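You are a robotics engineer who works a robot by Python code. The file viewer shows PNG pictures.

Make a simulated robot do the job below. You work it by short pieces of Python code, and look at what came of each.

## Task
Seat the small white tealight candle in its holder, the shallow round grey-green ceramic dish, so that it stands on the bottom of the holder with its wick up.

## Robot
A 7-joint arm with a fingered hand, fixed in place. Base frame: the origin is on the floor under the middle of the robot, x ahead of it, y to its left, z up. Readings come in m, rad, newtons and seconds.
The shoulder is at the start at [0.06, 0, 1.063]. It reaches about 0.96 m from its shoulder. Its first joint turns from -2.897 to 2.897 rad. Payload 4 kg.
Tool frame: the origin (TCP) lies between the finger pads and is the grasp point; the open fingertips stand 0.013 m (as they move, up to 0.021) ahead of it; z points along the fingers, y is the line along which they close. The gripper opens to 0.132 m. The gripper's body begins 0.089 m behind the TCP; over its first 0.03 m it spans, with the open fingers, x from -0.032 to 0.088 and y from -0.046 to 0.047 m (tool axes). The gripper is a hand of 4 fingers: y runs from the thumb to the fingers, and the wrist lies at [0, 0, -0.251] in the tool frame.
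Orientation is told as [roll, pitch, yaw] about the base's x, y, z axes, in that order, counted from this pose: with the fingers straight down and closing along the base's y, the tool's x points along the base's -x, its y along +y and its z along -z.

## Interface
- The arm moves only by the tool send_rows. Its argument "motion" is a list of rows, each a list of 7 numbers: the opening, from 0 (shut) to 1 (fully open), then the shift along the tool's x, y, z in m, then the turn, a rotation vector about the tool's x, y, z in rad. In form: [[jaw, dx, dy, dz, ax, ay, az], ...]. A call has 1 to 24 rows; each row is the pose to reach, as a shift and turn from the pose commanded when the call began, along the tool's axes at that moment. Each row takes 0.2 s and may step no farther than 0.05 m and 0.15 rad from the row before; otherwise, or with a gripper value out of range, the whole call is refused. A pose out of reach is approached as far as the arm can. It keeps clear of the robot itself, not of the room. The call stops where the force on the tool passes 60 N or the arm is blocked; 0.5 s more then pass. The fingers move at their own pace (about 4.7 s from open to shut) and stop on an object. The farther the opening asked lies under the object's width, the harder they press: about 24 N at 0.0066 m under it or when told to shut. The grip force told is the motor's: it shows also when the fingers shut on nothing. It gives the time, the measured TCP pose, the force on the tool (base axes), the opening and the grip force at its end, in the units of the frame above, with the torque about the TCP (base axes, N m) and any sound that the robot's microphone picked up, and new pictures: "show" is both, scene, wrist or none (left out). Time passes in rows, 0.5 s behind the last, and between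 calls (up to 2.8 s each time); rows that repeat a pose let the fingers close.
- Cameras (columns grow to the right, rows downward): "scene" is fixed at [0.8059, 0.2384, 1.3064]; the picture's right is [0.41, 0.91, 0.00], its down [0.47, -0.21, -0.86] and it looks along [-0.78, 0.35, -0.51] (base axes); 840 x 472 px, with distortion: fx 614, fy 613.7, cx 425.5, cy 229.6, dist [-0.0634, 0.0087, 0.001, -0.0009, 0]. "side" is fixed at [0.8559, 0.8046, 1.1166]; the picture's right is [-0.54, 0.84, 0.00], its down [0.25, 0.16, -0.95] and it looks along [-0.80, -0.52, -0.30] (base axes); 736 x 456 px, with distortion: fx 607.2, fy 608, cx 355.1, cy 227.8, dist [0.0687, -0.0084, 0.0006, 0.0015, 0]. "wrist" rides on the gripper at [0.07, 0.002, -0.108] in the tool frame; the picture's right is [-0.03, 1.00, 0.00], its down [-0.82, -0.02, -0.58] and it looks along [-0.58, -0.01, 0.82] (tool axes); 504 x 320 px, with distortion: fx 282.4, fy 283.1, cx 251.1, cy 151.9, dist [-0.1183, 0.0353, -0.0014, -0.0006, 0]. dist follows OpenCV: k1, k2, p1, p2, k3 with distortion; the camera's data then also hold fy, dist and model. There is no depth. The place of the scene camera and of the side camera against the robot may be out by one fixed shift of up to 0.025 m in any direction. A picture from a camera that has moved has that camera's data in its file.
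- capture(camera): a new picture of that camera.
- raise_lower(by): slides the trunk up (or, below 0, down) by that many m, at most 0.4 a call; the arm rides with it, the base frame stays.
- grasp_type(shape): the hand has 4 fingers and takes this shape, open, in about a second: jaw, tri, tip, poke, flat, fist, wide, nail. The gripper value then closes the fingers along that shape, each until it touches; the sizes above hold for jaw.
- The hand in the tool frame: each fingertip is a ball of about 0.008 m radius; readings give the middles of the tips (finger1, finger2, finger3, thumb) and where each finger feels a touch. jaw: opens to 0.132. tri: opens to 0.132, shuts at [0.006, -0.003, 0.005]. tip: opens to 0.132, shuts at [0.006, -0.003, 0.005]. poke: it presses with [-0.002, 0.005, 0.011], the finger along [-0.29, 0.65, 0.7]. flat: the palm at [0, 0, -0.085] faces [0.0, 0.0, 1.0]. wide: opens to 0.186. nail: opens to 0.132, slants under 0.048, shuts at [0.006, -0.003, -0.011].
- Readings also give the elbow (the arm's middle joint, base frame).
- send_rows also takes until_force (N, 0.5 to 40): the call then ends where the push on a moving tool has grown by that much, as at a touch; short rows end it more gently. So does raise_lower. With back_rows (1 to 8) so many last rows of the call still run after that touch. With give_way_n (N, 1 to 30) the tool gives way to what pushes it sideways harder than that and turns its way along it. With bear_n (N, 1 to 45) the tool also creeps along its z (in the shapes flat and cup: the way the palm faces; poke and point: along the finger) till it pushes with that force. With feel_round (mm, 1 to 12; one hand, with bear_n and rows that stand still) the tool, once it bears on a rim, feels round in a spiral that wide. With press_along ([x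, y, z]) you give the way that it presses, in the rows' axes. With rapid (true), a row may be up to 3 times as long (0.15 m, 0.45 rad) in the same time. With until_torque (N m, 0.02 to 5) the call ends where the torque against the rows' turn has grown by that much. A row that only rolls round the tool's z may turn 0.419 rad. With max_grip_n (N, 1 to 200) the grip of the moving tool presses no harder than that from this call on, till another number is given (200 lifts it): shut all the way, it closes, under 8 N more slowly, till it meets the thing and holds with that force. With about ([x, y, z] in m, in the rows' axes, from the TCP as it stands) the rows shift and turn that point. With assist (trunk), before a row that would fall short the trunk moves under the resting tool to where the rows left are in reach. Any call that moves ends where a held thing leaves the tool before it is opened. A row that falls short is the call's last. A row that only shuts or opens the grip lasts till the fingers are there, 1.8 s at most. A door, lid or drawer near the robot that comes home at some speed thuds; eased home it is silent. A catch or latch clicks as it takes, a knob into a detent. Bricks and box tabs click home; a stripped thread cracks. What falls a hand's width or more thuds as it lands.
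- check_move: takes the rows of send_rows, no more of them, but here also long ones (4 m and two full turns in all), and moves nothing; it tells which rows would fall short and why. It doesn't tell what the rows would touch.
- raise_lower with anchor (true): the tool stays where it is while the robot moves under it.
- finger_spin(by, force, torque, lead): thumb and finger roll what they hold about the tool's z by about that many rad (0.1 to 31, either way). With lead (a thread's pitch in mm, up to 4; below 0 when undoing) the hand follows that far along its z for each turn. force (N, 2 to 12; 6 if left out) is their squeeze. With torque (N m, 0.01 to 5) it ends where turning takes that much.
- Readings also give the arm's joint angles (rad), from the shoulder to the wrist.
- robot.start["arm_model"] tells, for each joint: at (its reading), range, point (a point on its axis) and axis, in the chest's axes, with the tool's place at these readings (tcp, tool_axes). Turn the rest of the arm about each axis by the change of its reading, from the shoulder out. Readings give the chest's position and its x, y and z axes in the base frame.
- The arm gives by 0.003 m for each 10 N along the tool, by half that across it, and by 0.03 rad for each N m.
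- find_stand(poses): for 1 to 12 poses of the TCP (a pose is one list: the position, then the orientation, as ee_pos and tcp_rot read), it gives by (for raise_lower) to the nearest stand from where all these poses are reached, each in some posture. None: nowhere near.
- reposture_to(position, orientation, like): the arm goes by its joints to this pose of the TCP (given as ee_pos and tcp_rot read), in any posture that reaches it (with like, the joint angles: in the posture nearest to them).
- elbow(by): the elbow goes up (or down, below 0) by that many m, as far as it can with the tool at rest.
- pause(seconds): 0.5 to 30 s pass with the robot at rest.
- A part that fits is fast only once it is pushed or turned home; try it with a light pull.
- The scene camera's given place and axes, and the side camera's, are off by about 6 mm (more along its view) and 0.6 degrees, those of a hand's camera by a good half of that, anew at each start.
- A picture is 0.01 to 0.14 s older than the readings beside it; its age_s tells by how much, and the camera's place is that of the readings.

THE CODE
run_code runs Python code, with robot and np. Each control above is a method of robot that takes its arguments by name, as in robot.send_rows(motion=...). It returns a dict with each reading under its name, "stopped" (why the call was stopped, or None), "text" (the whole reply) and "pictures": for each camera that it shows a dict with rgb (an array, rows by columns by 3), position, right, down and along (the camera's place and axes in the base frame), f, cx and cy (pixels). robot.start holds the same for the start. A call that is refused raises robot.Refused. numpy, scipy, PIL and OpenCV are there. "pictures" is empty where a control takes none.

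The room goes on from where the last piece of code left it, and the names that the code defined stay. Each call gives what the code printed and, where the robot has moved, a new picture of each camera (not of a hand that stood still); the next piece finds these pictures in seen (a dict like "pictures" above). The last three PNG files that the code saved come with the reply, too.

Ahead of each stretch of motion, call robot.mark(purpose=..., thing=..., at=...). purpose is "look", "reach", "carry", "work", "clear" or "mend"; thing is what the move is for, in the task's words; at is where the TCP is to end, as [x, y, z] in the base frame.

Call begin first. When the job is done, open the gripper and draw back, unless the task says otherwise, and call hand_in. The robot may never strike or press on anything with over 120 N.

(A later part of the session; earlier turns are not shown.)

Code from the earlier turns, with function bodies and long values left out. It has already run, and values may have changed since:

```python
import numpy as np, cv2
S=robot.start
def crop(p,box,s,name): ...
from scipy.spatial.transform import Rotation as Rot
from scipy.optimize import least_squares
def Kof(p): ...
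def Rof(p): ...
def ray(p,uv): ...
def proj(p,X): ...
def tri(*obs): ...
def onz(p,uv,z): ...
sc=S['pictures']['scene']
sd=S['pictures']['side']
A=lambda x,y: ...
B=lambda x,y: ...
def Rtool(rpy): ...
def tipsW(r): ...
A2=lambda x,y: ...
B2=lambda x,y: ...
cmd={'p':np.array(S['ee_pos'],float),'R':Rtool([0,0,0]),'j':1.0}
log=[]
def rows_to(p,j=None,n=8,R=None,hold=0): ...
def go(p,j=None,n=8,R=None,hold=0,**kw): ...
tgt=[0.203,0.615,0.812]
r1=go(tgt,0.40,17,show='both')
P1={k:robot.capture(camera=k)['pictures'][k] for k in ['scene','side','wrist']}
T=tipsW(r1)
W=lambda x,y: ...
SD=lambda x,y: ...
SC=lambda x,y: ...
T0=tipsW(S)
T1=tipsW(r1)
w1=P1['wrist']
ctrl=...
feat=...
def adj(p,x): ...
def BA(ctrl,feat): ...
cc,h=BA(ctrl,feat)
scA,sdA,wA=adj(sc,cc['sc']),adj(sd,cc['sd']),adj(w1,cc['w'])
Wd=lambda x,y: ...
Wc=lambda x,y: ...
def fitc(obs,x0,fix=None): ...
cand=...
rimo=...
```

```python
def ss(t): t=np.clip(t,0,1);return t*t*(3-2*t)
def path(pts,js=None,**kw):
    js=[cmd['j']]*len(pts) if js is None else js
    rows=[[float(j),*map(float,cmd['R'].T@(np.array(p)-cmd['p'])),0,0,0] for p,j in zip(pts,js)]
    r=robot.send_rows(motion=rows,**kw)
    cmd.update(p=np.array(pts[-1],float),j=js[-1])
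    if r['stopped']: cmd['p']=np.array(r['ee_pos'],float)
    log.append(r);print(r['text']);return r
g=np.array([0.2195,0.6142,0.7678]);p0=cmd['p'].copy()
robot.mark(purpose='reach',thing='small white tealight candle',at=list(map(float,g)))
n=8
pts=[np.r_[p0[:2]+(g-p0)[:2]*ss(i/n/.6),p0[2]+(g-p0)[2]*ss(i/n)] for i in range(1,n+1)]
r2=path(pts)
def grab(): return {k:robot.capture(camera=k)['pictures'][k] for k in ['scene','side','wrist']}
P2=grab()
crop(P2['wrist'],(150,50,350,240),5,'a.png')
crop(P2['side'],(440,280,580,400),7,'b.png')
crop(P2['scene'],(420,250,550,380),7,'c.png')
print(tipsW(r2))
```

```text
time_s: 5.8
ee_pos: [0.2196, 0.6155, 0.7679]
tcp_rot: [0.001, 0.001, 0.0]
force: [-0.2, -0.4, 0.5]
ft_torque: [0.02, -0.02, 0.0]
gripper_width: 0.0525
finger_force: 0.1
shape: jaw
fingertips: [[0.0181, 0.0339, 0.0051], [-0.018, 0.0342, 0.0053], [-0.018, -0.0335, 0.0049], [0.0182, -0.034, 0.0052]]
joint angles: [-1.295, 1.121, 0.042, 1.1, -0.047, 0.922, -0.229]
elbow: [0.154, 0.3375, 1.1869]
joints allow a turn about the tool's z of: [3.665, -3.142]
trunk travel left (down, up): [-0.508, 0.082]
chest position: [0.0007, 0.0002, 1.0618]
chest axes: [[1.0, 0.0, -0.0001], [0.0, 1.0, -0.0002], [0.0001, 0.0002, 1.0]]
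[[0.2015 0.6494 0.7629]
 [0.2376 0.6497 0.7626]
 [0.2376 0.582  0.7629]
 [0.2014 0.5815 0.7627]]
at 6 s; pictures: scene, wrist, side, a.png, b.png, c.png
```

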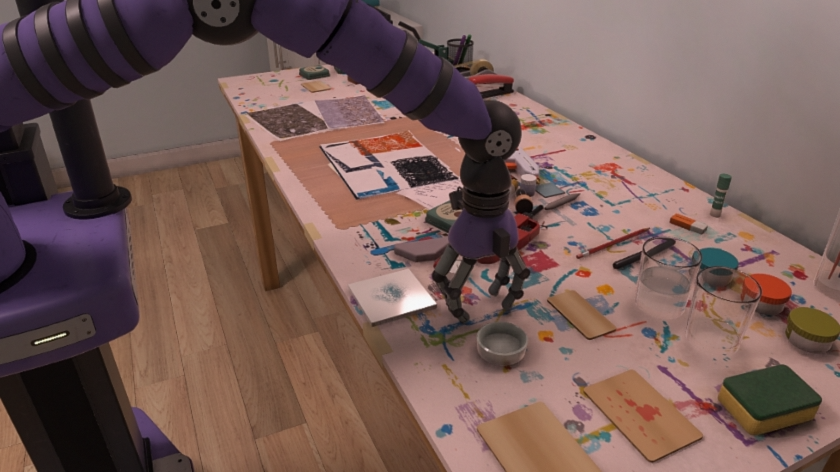

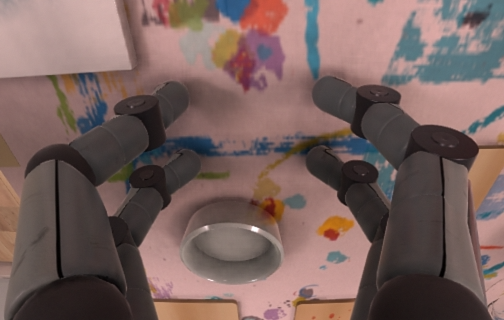

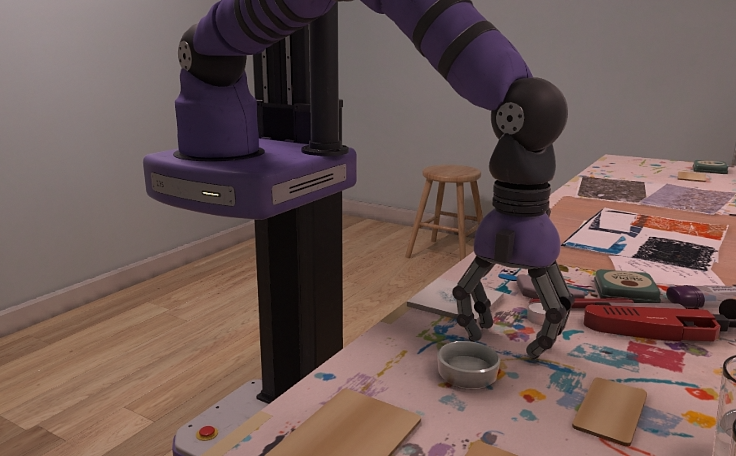

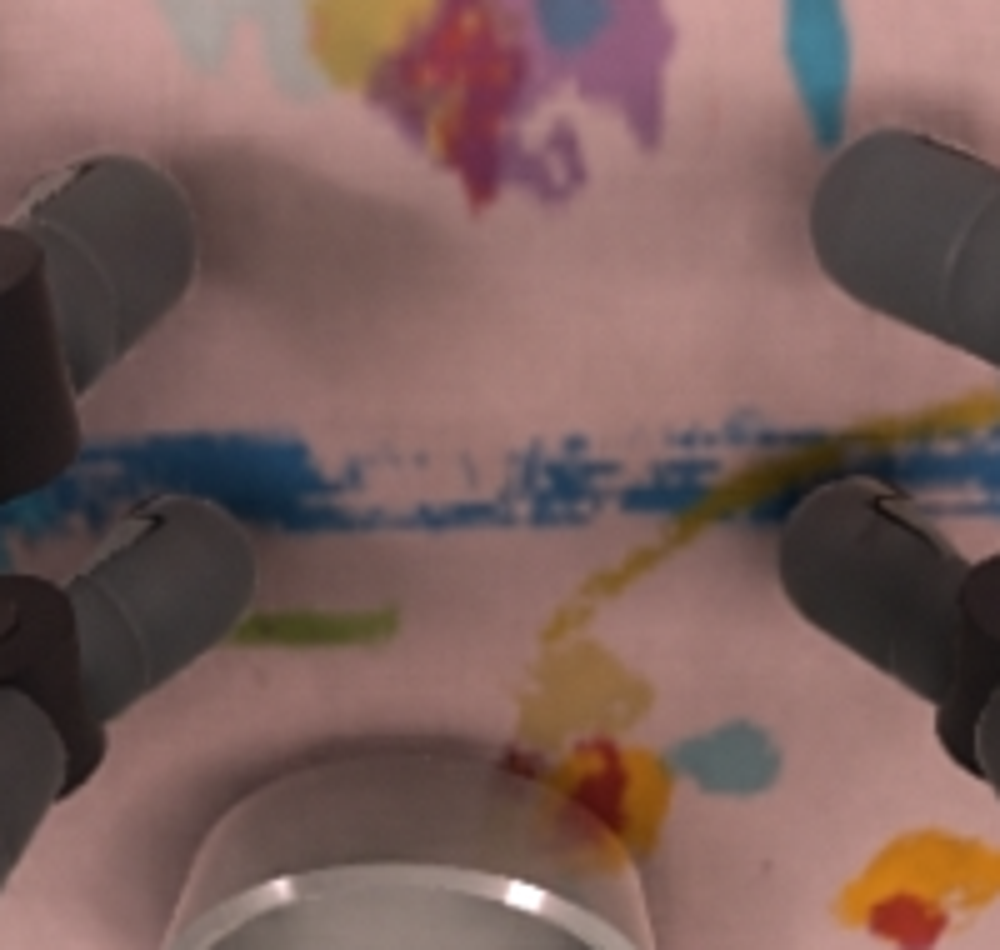

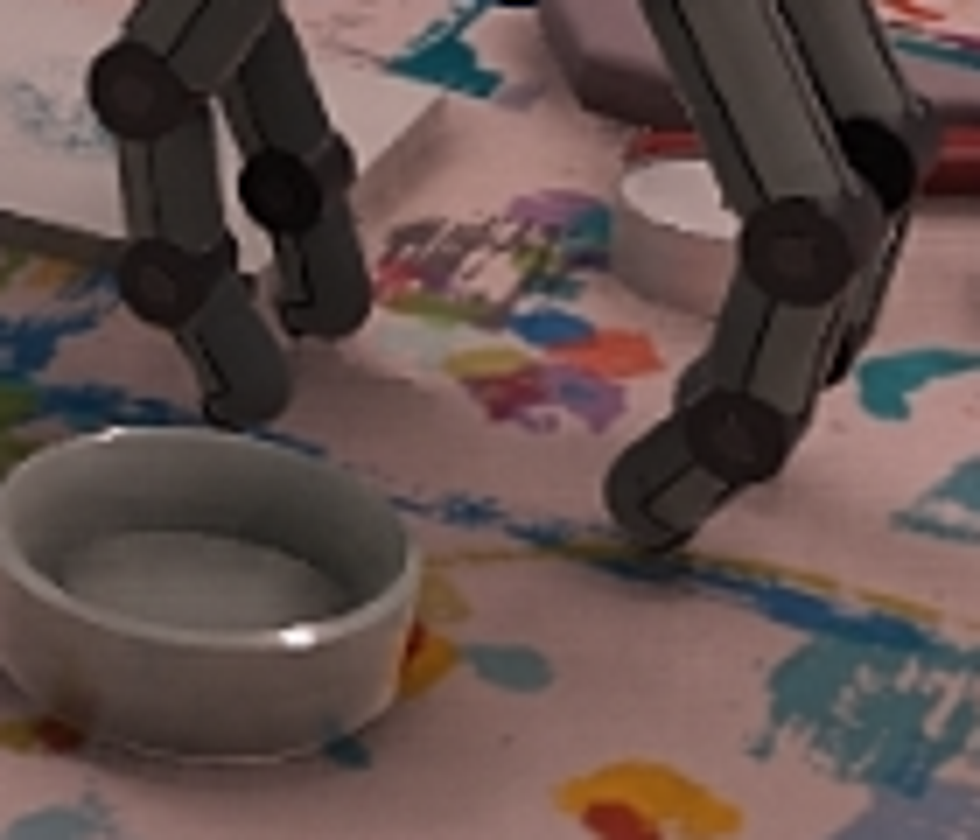

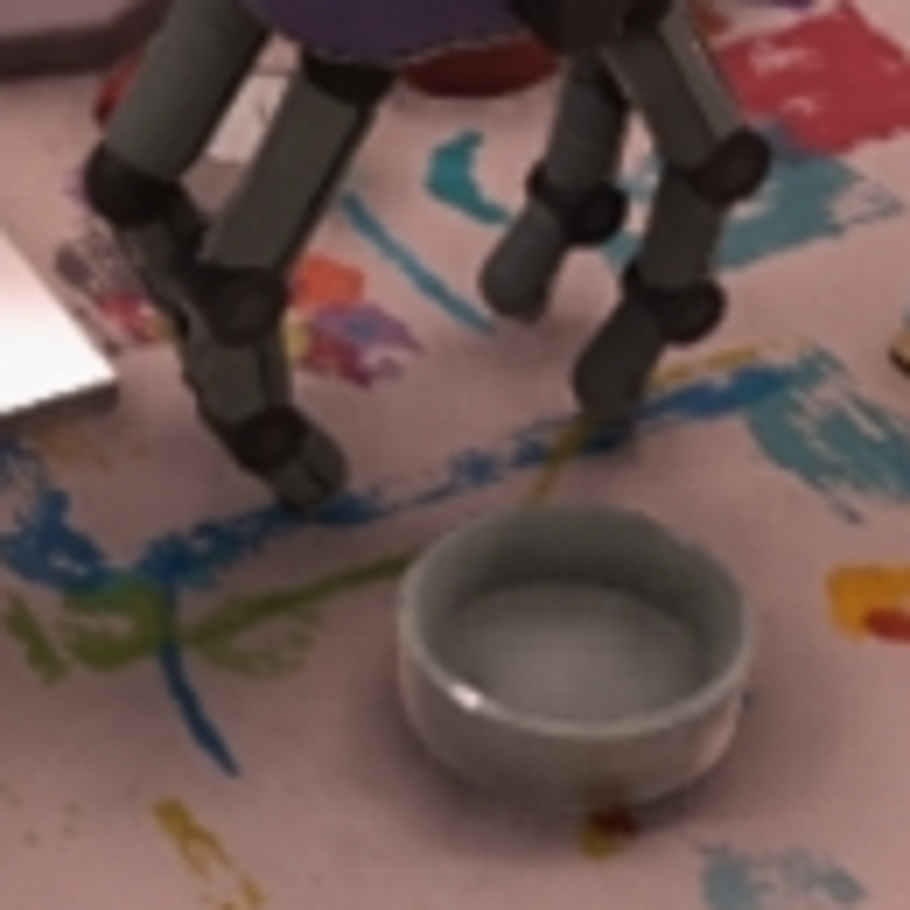

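```python
P2b=grab()
SD2=lambda x,y:(440+x/7-.5,280+y/7-.5)
SC2=lambda x,y:(420+x/7-.5,250+y/7-.5)
obs=[(sdA,SD2(*q)) for q in [(617,187),(645,164),(700,157),(650,218),(700,234),(738,239)]]+[(scA,SC2(*q)) for q in [(212,155),(245,161),(275,68)]]
def fitxy(obs,z,r,x0):
    s=least_squares(lambda x:[1000*(np.linalg.norm(onz(p,uv,z)[:2]-x)-r) for p,uv in obs],x0);print(s.x,np.round(s.fun,1));return s.x
c2=fitxy(obs,.7665,.019,[.14,.62])
print('wick',onz(scA,SC2(252,118),.764))
for n,uv,z in [('pen end',(437,266),.756),('pen other',(473,230),.756),('red body a',(476,258),.7505),('red body b',(487,264),.7505),('red body c',(500,259),.7505),('tile',(408,268),.7577),('tile',(437,303),.7577),('grey',(416,261),.7505)]:
    print(n,onz(scA,uv,z))
for n,uv,z in [('pen end',(531,303),.756),('red body a',(585,325),.7505),('red body b',(600,331),.7505)]:
    print(n,onz(sdA,uv,z))
crop(P2b['side'],(490,260,650,370),6,'a.png')
crop(sd,(490,260,650,370),6,'b.png')
crop(P2b['scene'],(400,225,540,325),7,'c.png')
```

```text
[0.1287 0.6266] [ 0.6 -0.8 -1.5  0.  -0.8 -1.3  0.7 -0.5 -0.3]
wick [0.1254 0.6251 0.764 ]
pen end [0.102  0.6051 0.756 ]
pen other [0.0294 0.7093 0.756 ]
red body a [0.1007 0.6756 0.7505]
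red body b [0.1232 0.683  0.7505]
red body c [0.1196 0.7092 0.7505]
tile [0.0902 0.5609 0.7577]
tile [0.1885 0.5627 0.7577]
grey [0.0678 0.5846 0.7505]
pen end [0.1004 0.6023 0.756 ]
red body a [0.1158 0.6752 0.7505]
red body b [0.1224 0.6942 0.7505]
at 6 s; pictures: a.png, b.png, c.png
```

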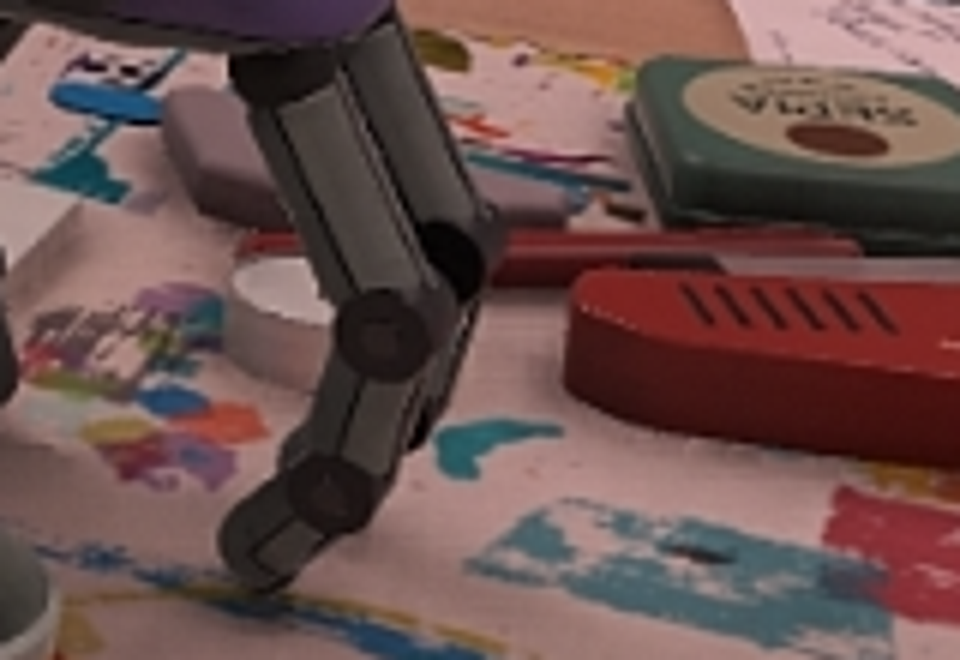

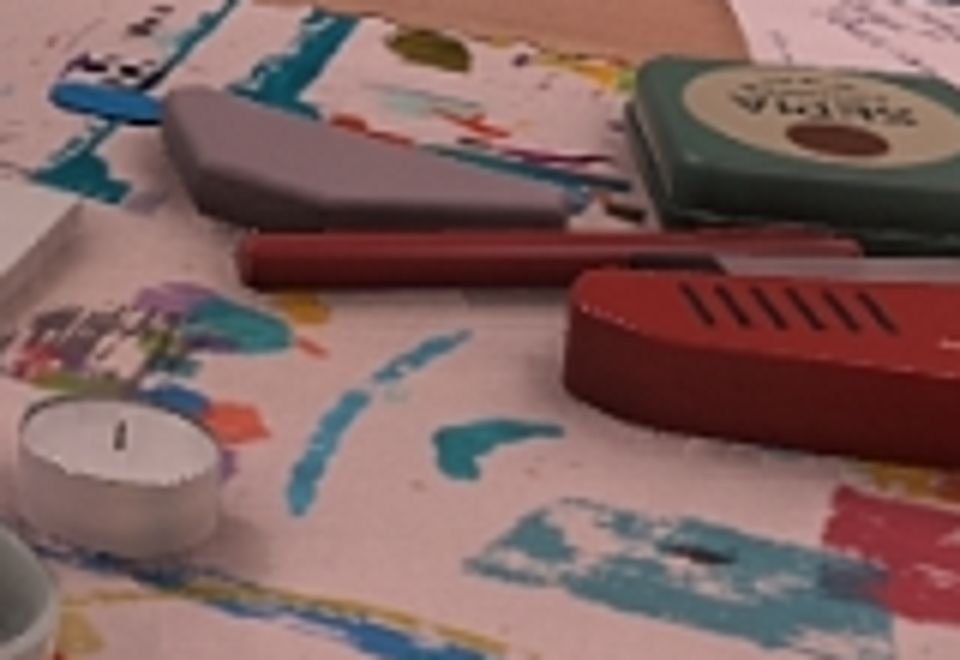

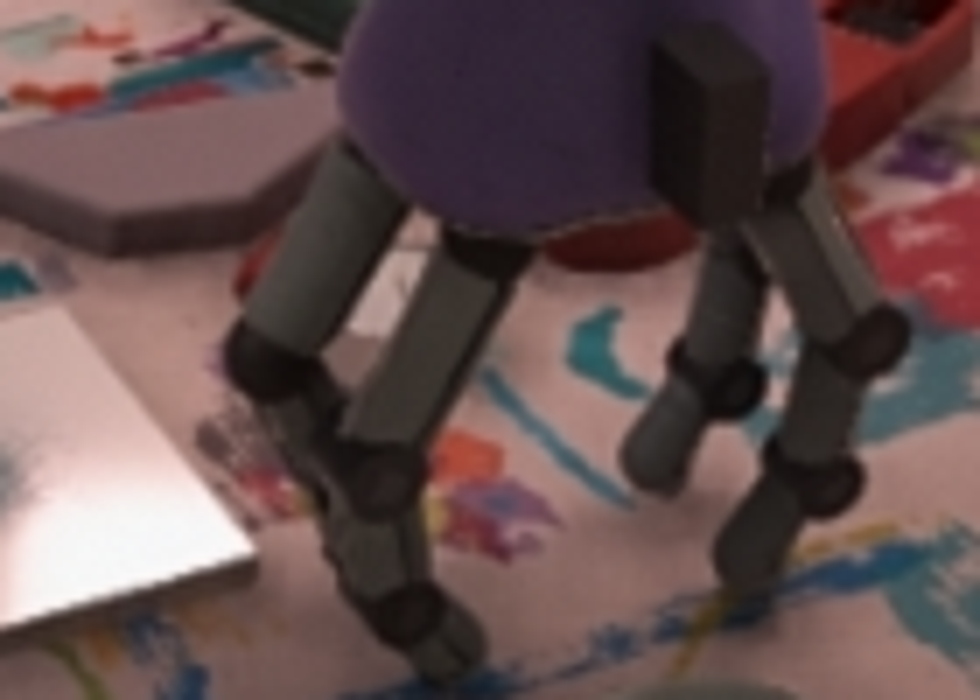

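```python
def path(pts,js=None,yaws=None,**kw):
    js=[cmd['j']]*len(pts) if js is None else js
    Rs=[cmd['R']]*len(pts) if yaws is None else [Rtool([0,0,y]) for y in yaws]
    rows=[[float(j),*map(float,cmd['R'].T@(np.array(p)-cmd['p'])),*map(float,Rot.from_matrix(cmd['R'].T@R).as_rotvec())] for p,j,R in zip(pts,js,Rs)]
    r=robot.send_rows(motion=rows,**kw)
    cmd.update(p=np.array(pts[-1],float),j=js[-1],R=Rs[-1])
    if r['stopped']: cmd['p']=np.array(r['ee_pos'],float)
    log.append(r);print(r['text']);return r
g=np.array([0.127,0.626,0.808]);p0=cmd['p'].copy();yaw=np.radians(20)
robot.mark(purpose='reach',thing='small white tealight candle',at=[0.127,0.626,0.768])
n=10
pts=[np.r_[p0[:2]+(g-p0)[:2]*ss((i/n-.15)/.85),p0[2]+(g-p0)[2]*ss(i/n/.55)] for i in range(1,n+1)]
r3=path(pts,[0.40+(0.31-0.40)*ss(i/n/.8) for i in range(1,n+1)],[yaw*ss((i/n-.15)/.85) for i in range(1,n+1)])
P3=grab()
crop(P3['wrist'],(110,0,390,220),4,'a.png')
crop(P3['side'],(480,235,630,355),7,'b.png')
crop(P3['scene'],(405,200,525,310),8,'c.png')
print(tipsW(r3))
```

```text
time_s: 8.3
ee_pos: [0.1264, 0.6269, 0.808]
tcp_rot: [0.003, -0.001, 0.349]
force: [1.1, -0.5, 0.4]
ft_torque: [-0.03, 0.01, 0.04]
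gripper_width: 0.0411
finger_force: 0.0
shape: jaw
fingertips: [[0.0175, 0.0293, 0.0051], [-0.0174, 0.0291, 0.0051], [-0.0178, -0.0292, 0.0053], [0.0169, -0.0293, 0.0053]]
joint angles: [-1.401, 1.038, 0.122, 1.148, -0.131, 0.96, -0.382]
elbow: [0.1107, 0.3297, 1.2186]
joints allow a turn about the tool's z of: [3.84, -2.967]
trunk travel left (down, up): [-0.508, 0.082]
chest position: [0.0007, 0.0002, 1.0618]
chest axes: [[1.0, 0.0, -0.0001], [0.0, 1.0, -0.0001], [0.0001, 0.0001, 1.0]]
[[0.0999 0.6485 0.803 ]
 [0.1328 0.6602 0.803 ]
 [0.1531 0.6056 0.8026]
 [0.1205 0.5936 0.8026]]
at 8 s; pictures: scene, wrist, side, a.png, b.png, c.png
```

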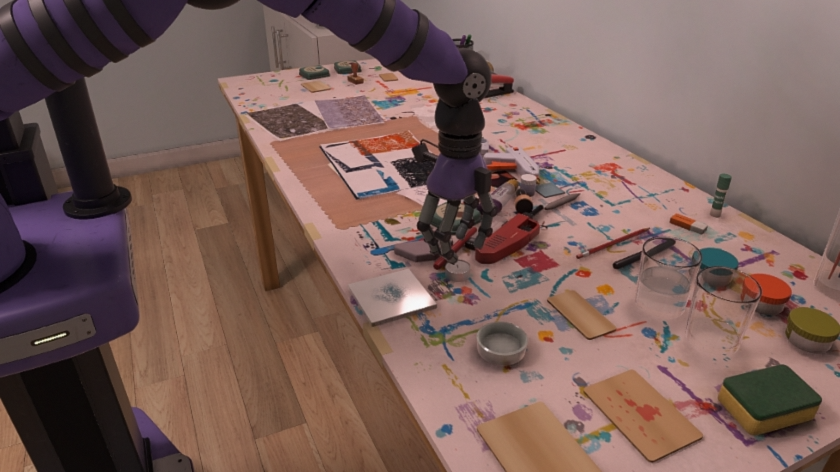

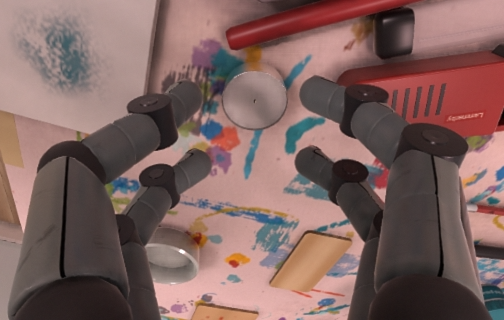

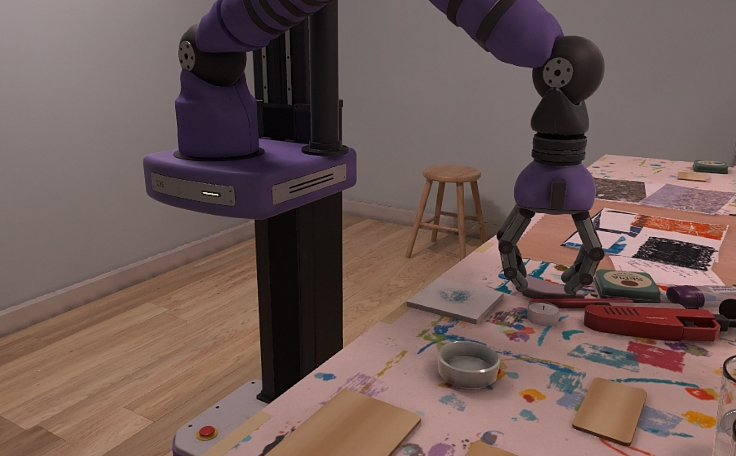

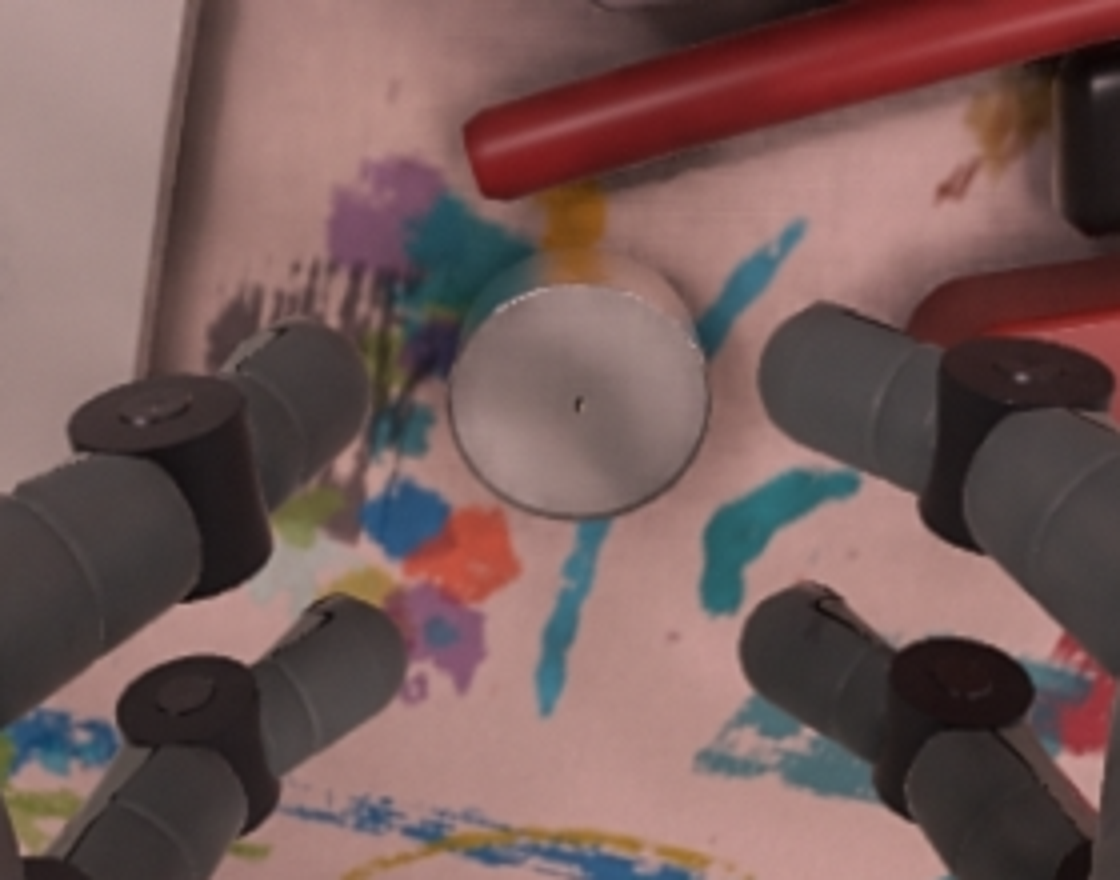

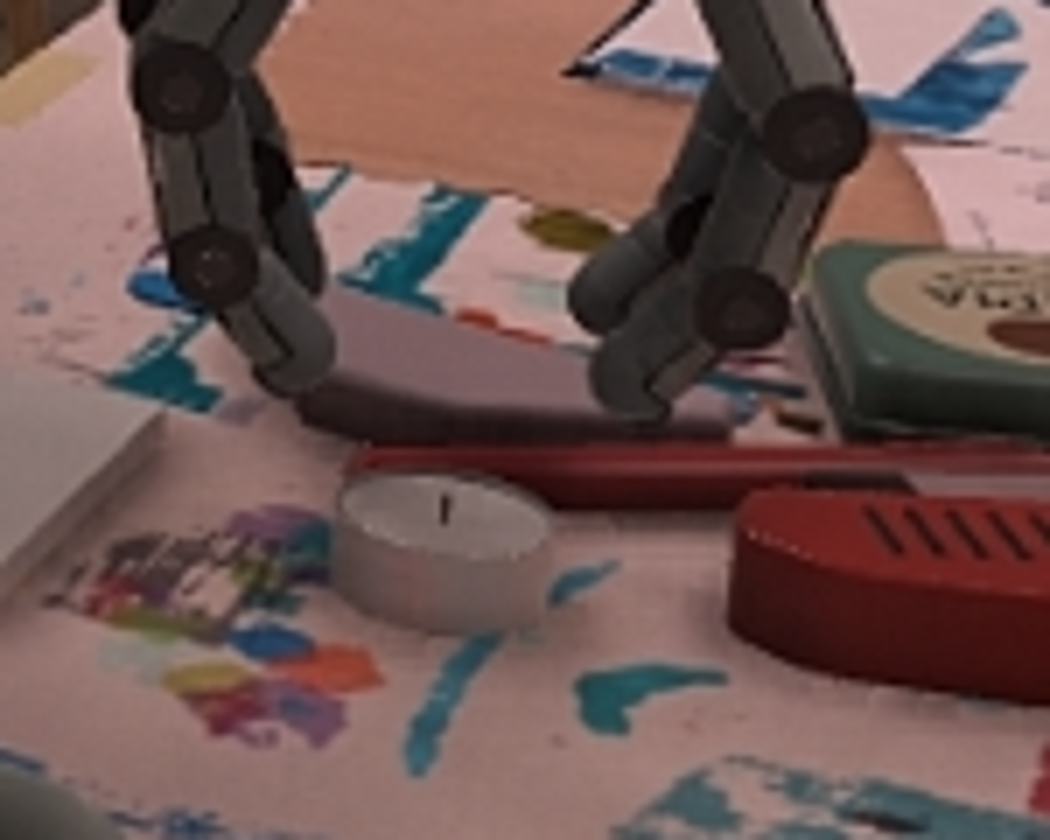

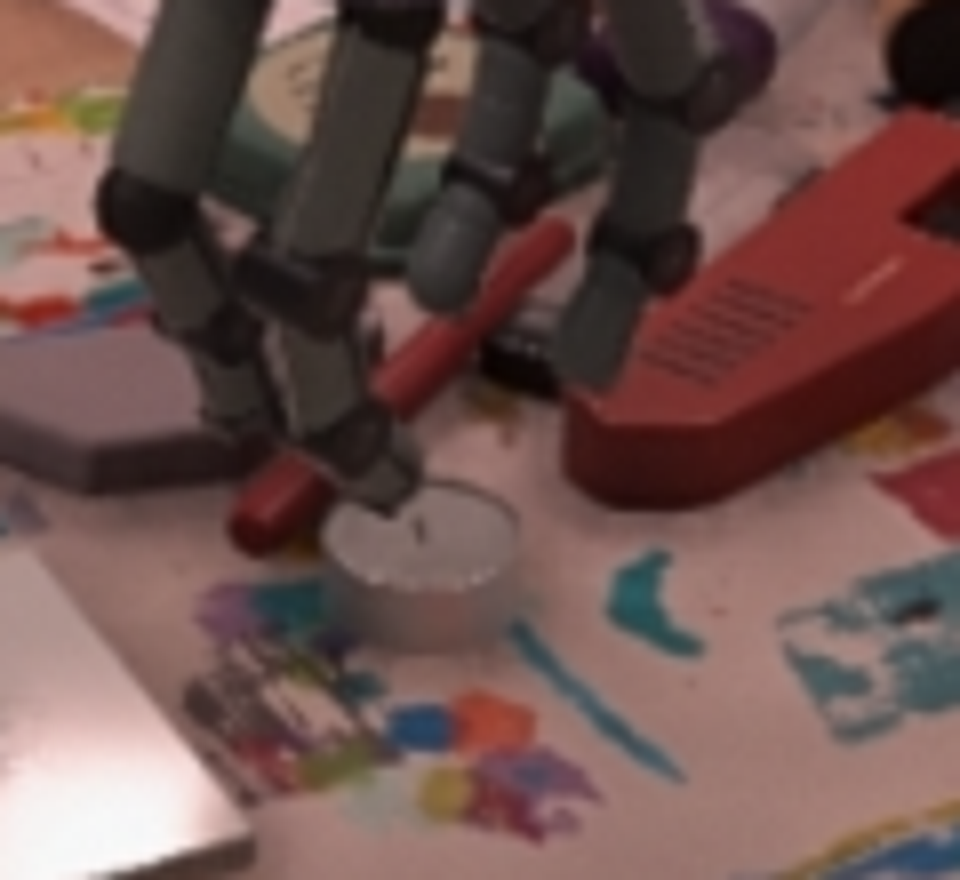

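```python
def wadj(p,r):
    D=Rtool(r['tcp_rot'])@Rtool(r1['tcp_rot']).T
    return adj(p,np.r_[D@cc['w'][:3],D@cc['w'][3:]])
w3=wadj(P3['wrist'],r3)
W3=lambda x,y:(110+x/4-.5,y/4-.5)
SD3=lambda x,y:(480+x/7-.5,235+y/7-.5)
SC3=lambda x,y:(405+x/8-.5,200+y/8-.5)
print('wick',*tri((w3,W3(579,399)),(sdA,SD3(444,523)),(scA,SC3(421,544))))
c3=fitc([(w3,W3(*q)) for q in [(580,284),(447,400),(711,400),(580,521),(510,301),(635,296),(485,484),(672,486)]]+[(sdA,SD3(*q)) for q in [(335,505),(553,522),(430,470),(460,560)]]+[(scA,SC3(*q)) for q in [(320,532),(521,537),(420,590)]],[.13,.626,.766,.019])
print('cyan end',onz(w3,W3(547,716),.7505))
w2=wadj(P2['wrist'],r2);W2=lambda x,y:(150+x/5-.5,50+y/5-.5)
print('cyan end wrist only',*tri((w3,W3(547,716)),(wA,W(747,243)),(w2,W2(830,147))))
print('blue dot wrist only',*tri((w3,W3(439,632)),(wA,W(555,142)),(w2,W2(574,12))))
for n,uv,z in [('pen corner',(492,197),.756),('pen corner2',(465,128),.756),('pen side',(700,146),.756),('lighter',(910,330),.7505),('lighter',(950,283),.7505),('lighter top',(985,335),.771),('tile',(150,370),.7505)]:
    print(n,onz(w3,W3(*uv),z))
print('lighter top', *tri((sdA,SD3(735,520)),(scA,SC3(585,420))))
print('tips at grasp',tipsW(r3)[:,:2]-np.array(r3['ee_pos'])[:2]+c3[:2])
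print((proj(sdA,tipsW(r3))+.5-[480,235])*7)
```

```text
wick [0.1288 0.6263 0.764 ] [0.0007, 0.0005, 0.0003]
[0.1293 0.6264 0.7664 0.019 ] [-0.4 -0.5  0.8 -0.  -0.5 -0.2 -0.7  0.6  0.7 -0.8  0.4  0.3  0.9 -0.4
  0. ]
cyan end [0.1992 0.6445 0.7505]
cyan end wrist only [0.1994 0.644  0.7504] [0.0005, 0.0008, 0.0007]
blue dot wrist only [0.1861 0.6197 0.7508] [0.0002, 0.0006, 0.0006]
pen corner [0.1068 0.6068 0.756 ]
pen corner2 [0.0989 0.6007 0.756 ]
pen side [0.0911 0.6318 0.756 ]
lighter [0.107  0.6741 0.7505]
lighter [0.0981 0.6764 0.7505]
lighter top [0.0986 0.6755 0.771 ]
tile [0.1508 0.5625 0.7505]
lighter top [0.1117 0.6715 0.7699] [0.0003, 0.0003]
tips at grasp [[0.1029 0.648 ]
 [0.1357 0.6597]
 [0.156  0.6051]
 [0.1235 0.5931]]
[[637.2106 301.7763]
 [657.0836 375.7275]
 [307.5464 347.6463]
 [300.7705 276.5052]]
at 8 s; pictures: none, as the robot has not moved
```

```python
g=np.array([0.1295,0.6256,0.7676]);p0=cmd['p'].copy()
robot.mark(purpose='reach',thing='small white tealight candle',at=list(map(float,g)))
n=7
pts=[np.r_[p0[:2]+(g-p0)[:2]*ss(i/n/.6),p0[2]+(g-p0)[2]*ss(i/n)] for i in range(1,n+1)]
r4=path(pts)
P4=grab()
crop(P4['wrist'],(140,30,370,220),4,'a.png')
crop(P4['side'],(480,250,630,355),7,'b.png')
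print(tipsW(r4))
```

```text
time_s: 9.8
ee_pos: [0.1287, 0.6257, 0.768]
tcp_rot: [0.001, -0.001, 0.349]
force: [-0.1, 0.4, 0.3]
ft_torque: [0.01, 0.02, 0.02]
gripper_width: 0.0411
finger_force: 0.1
shape: jaw
fingertips: [[0.0175, 0.0293, 0.0051], [-0.0174, 0.0291, 0.0051], [-0.0178, -0.0292, 0.0053], [0.0169, -0.0293, 0.0053]]
joint angles: [-1.4, 1.107, 0.12, 1.136, -0.138, 0.904, -0.38]
elbow: [0.1182, 0.3436, 1.1955]
joints allow a turn about the tool's z of: [3.84, -2.967]
trunk travel left (down, up): [-0.508, 0.082]
chest position: [0.0007, 0.0002, 1.0618]
chest axes: [[1.0, 0.0, -0.0001], [0.0, 1.0, -0.0002], [0.0001, 0.0002, 1.0]]
[[0.1022 0.6473 0.7629]
 [0.1351 0.659  0.7629]
 [0.1554 0.6044 0.7627]
 [0.1228 0.5924 0.7627]]
at 10 s; pictures: scene, wrist, side, a.png, b.png
```

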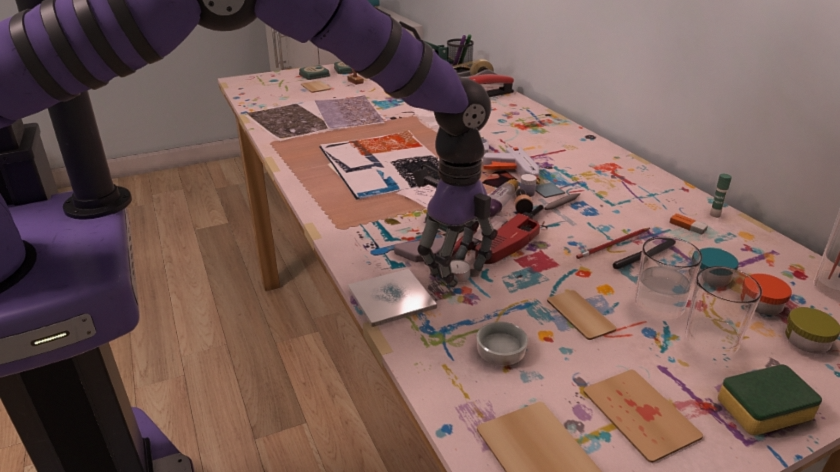

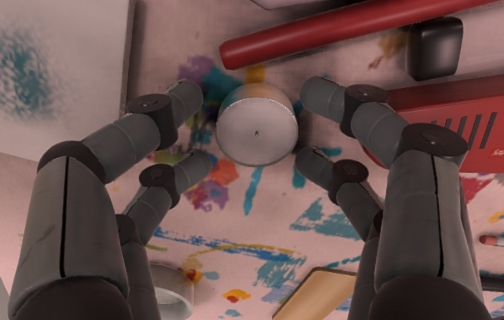

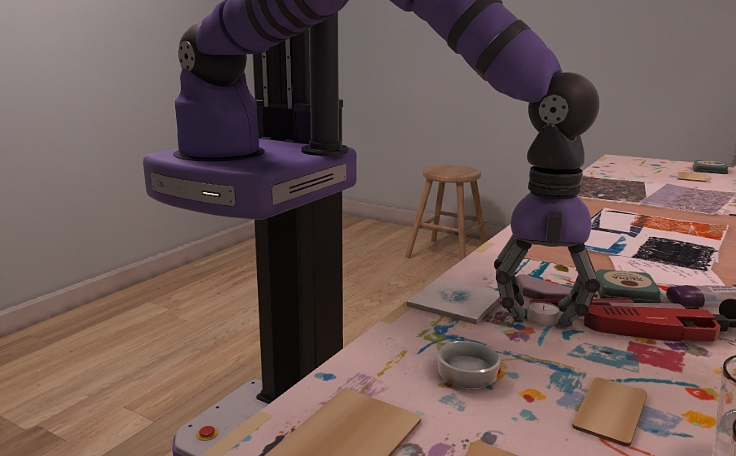

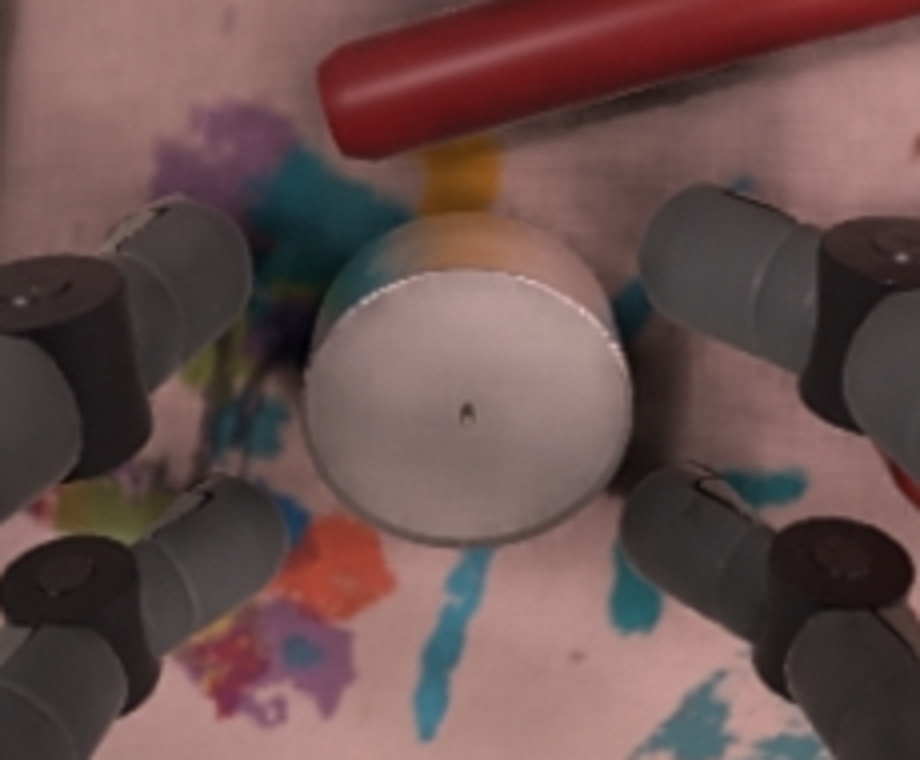

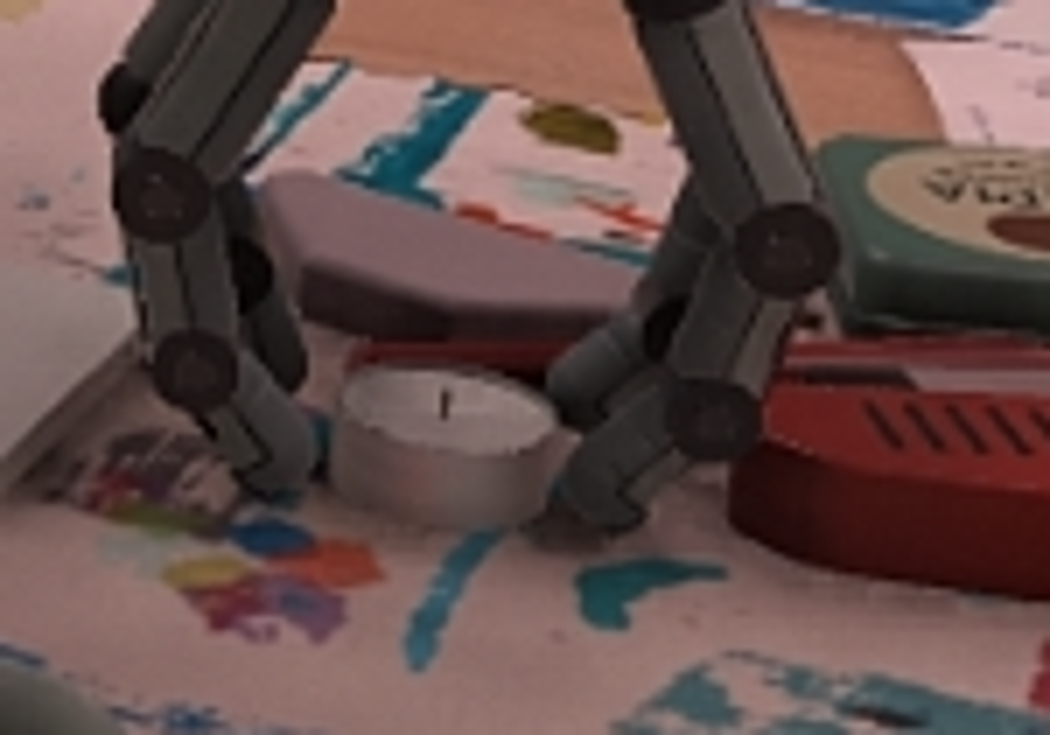

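```python
r5=path([cmd['p']],[0.0],max_grip_n=5)
P5=grab()
crop(P5['wrist'],(140,30,370,220),4,'a.png')
crop(P5['side'],(480,250,630,355),7,'b.png')
print(tipsW(r5))
```

```text
time_s: 11.5
ee_pos: [0.1303, 0.6255, 0.767]
tcp_rot: [0.001, -0.001, 0.349]
force: [-0.6, 0.1, 0.3]
mean force: [-0.01, 0.04, 0.26]
ft_torque: [0.01, -0.02, 0.04]
gripper_width: 0.0185
finger_force: 5.1
shape: jaw
fingertips: [[0.0175, 0.0157, 0.005], [-0.0188, 0.0172, 0.0062], [-0.0177, -0.0164, 0.0041], [0.0199, -0.0162, 0.0048]]
touch: [[0.0153, 0.0126, 0.005], [-0.0146, 0.013, 0.0054], [-0.0151, -0.0122, 0.0032], [0.0148, -0.0123, 0.005]]
joint angles: [-1.4, 1.108, 0.12, 1.138, -0.138, 0.901, -0.38]
elbow: [0.1182, 0.3436, 1.1955]
joints allow a turn about the tool's z of: [3.84, -2.967]
trunk travel left (down, up): [-0.508, 0.082]
chest position: [0.0007, 0.0002, 1.0618]
chest axes: [[1.0, 0.0, -0.0001], [0.0, 1.0, -0.0002], [0.0001, 0.0002, 1.0]]
[[0.1085 0.6343 0.762 ]
 [0.1421 0.6481 0.7608]
 [0.1525 0.6161 0.7629]
 [0.1171 0.6035 0.7622]]
at 12 s; pictures: scene, wrist, side, a.png, b.png
```

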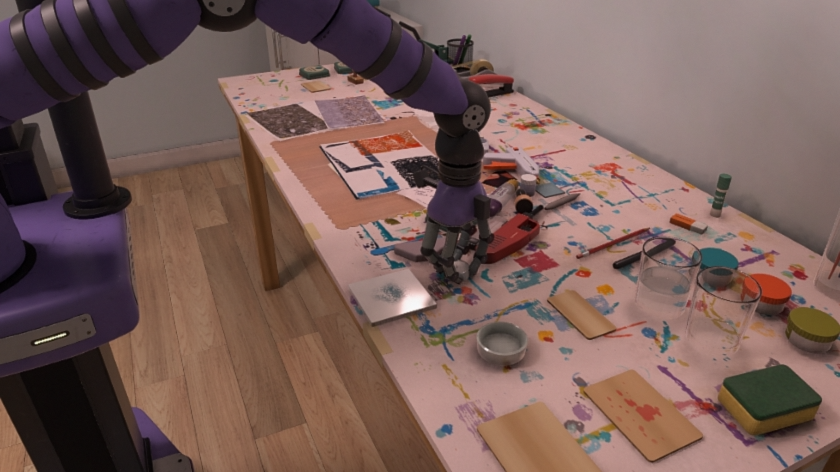

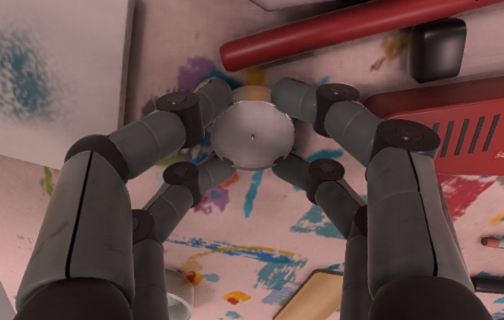

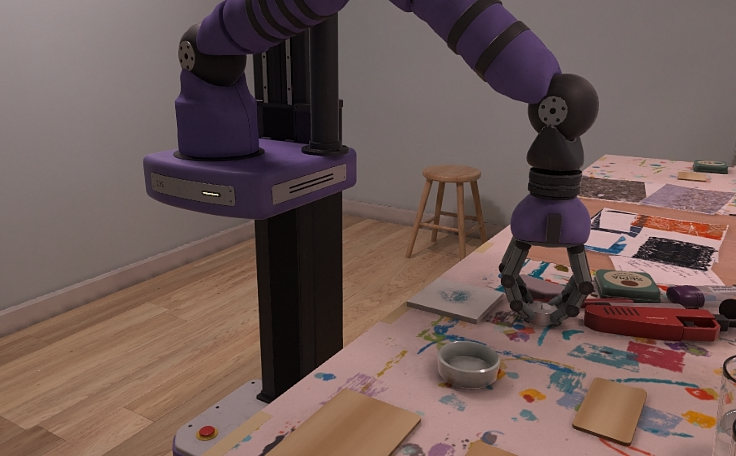

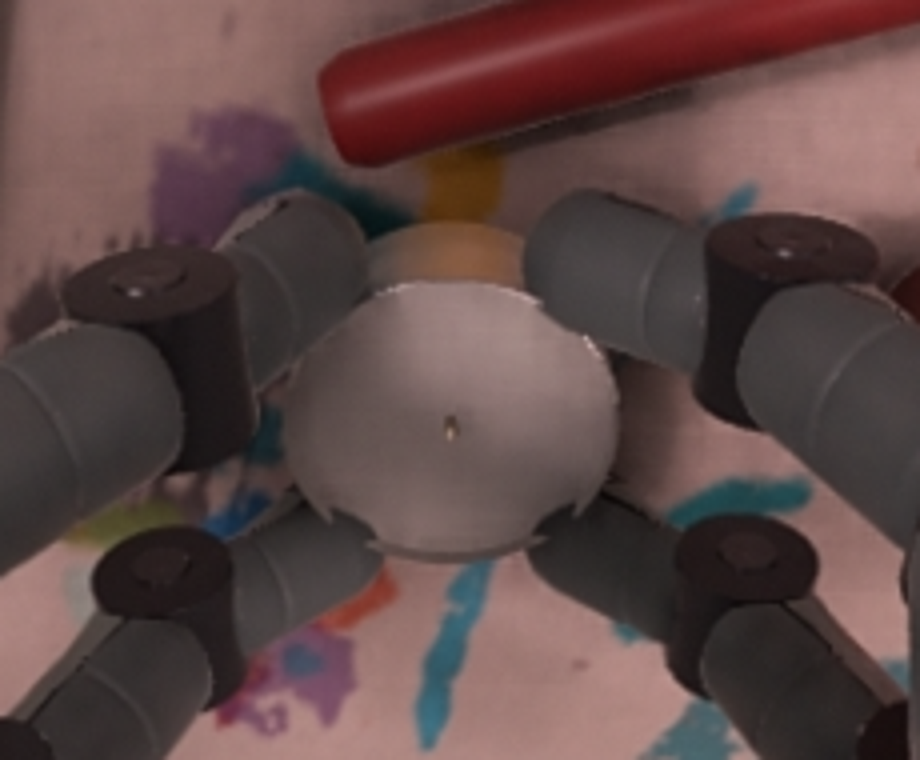

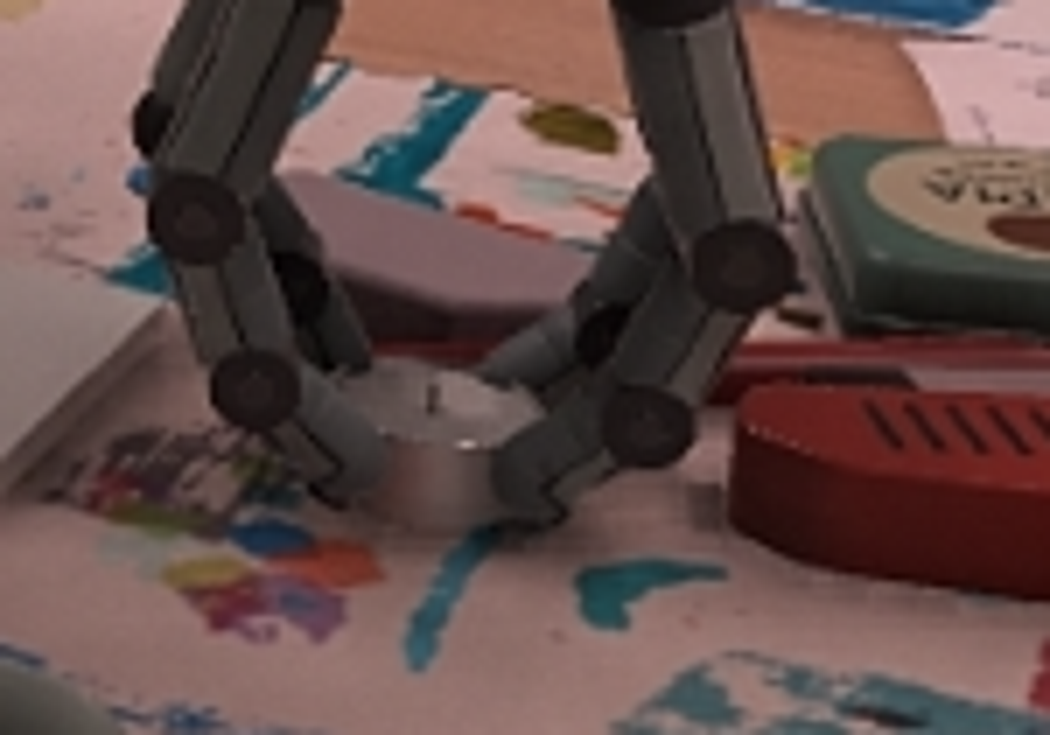

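```python
g=np.array([0.3062,0.5981,0.800]);p0=cmd['p'].copy()
robot.mark(purpose='carry',thing='small white tealight candle',at=[0.306,0.598,0.783])
n=16;pts=[]
for i in range(1,n+1):
    t=i/n
    z=p0[2]+(0.818-p0[2])*ss(t/.42)+(g[2]-0.818)*ss((t-.62)/.38)
    pts.append(np.r_[p0[:2]+(g-p0)[:2]*ss((t-.12)/.78),z])
r6=path(pts)
P6=grab()
crop(P6['wrist'],(140,20,370,210),4,'a.png')
crop(P6['side'],(400,280,540,400),7,'b.png')
crop(P6['scene'],(440,270,560,380),8,'c.png')
print(tipsW(r6))
```

```text
time_s: 15.0
ee_pos: [0.3065, 0.5986, 0.8008]
tcp_rot: [0.001, -0.001, 0.349]
force: [0.8, -0.1, 0.1]
ft_torque: [-0.01, -0.01, 0.01]
gripper_width: 0.019
finger_force: 5.0
shape: jaw
fingertips: [[0.0179, 0.0159, 0.0035], [-0.0178, 0.0159, 0.0049], [-0.0177, -0.0164, 0.0041], [0.0185, -0.0151, 0.0054]]
touch: [[0.0142, 0.0121, 0.0044], [-0.0142, 0.0121, 0.0054], [-0.0147, -0.0117, 0.0036], [0.0154, -0.012, 0.0046]]
joint angles: [-1.112, 1.107, 0.147, 1.03, -0.155, 1.012, -0.66]
elbow: [0.2097, 0.3134, 1.1964]
joints allow a turn about the tool's z of: [4.189, -2.618]
trunk travel left (down, up): [-0.508, 0.082]
chest position: [0.0008, 0.0003, 1.0618]
chest axes: [[1.0, 0.0, -0.0002], [0.0, 1.0, -0.0003], [0.0002, 0.0003, 1.0]]
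[[0.2842 0.6074 0.7973]
 [0.3178 0.6196 0.7959]
 [0.3287 0.5892 0.7967]
 [0.2943 0.5781 0.7954]]
at 15 s; pictures: scene, wrist, side, a.png, b.png, c.png
```

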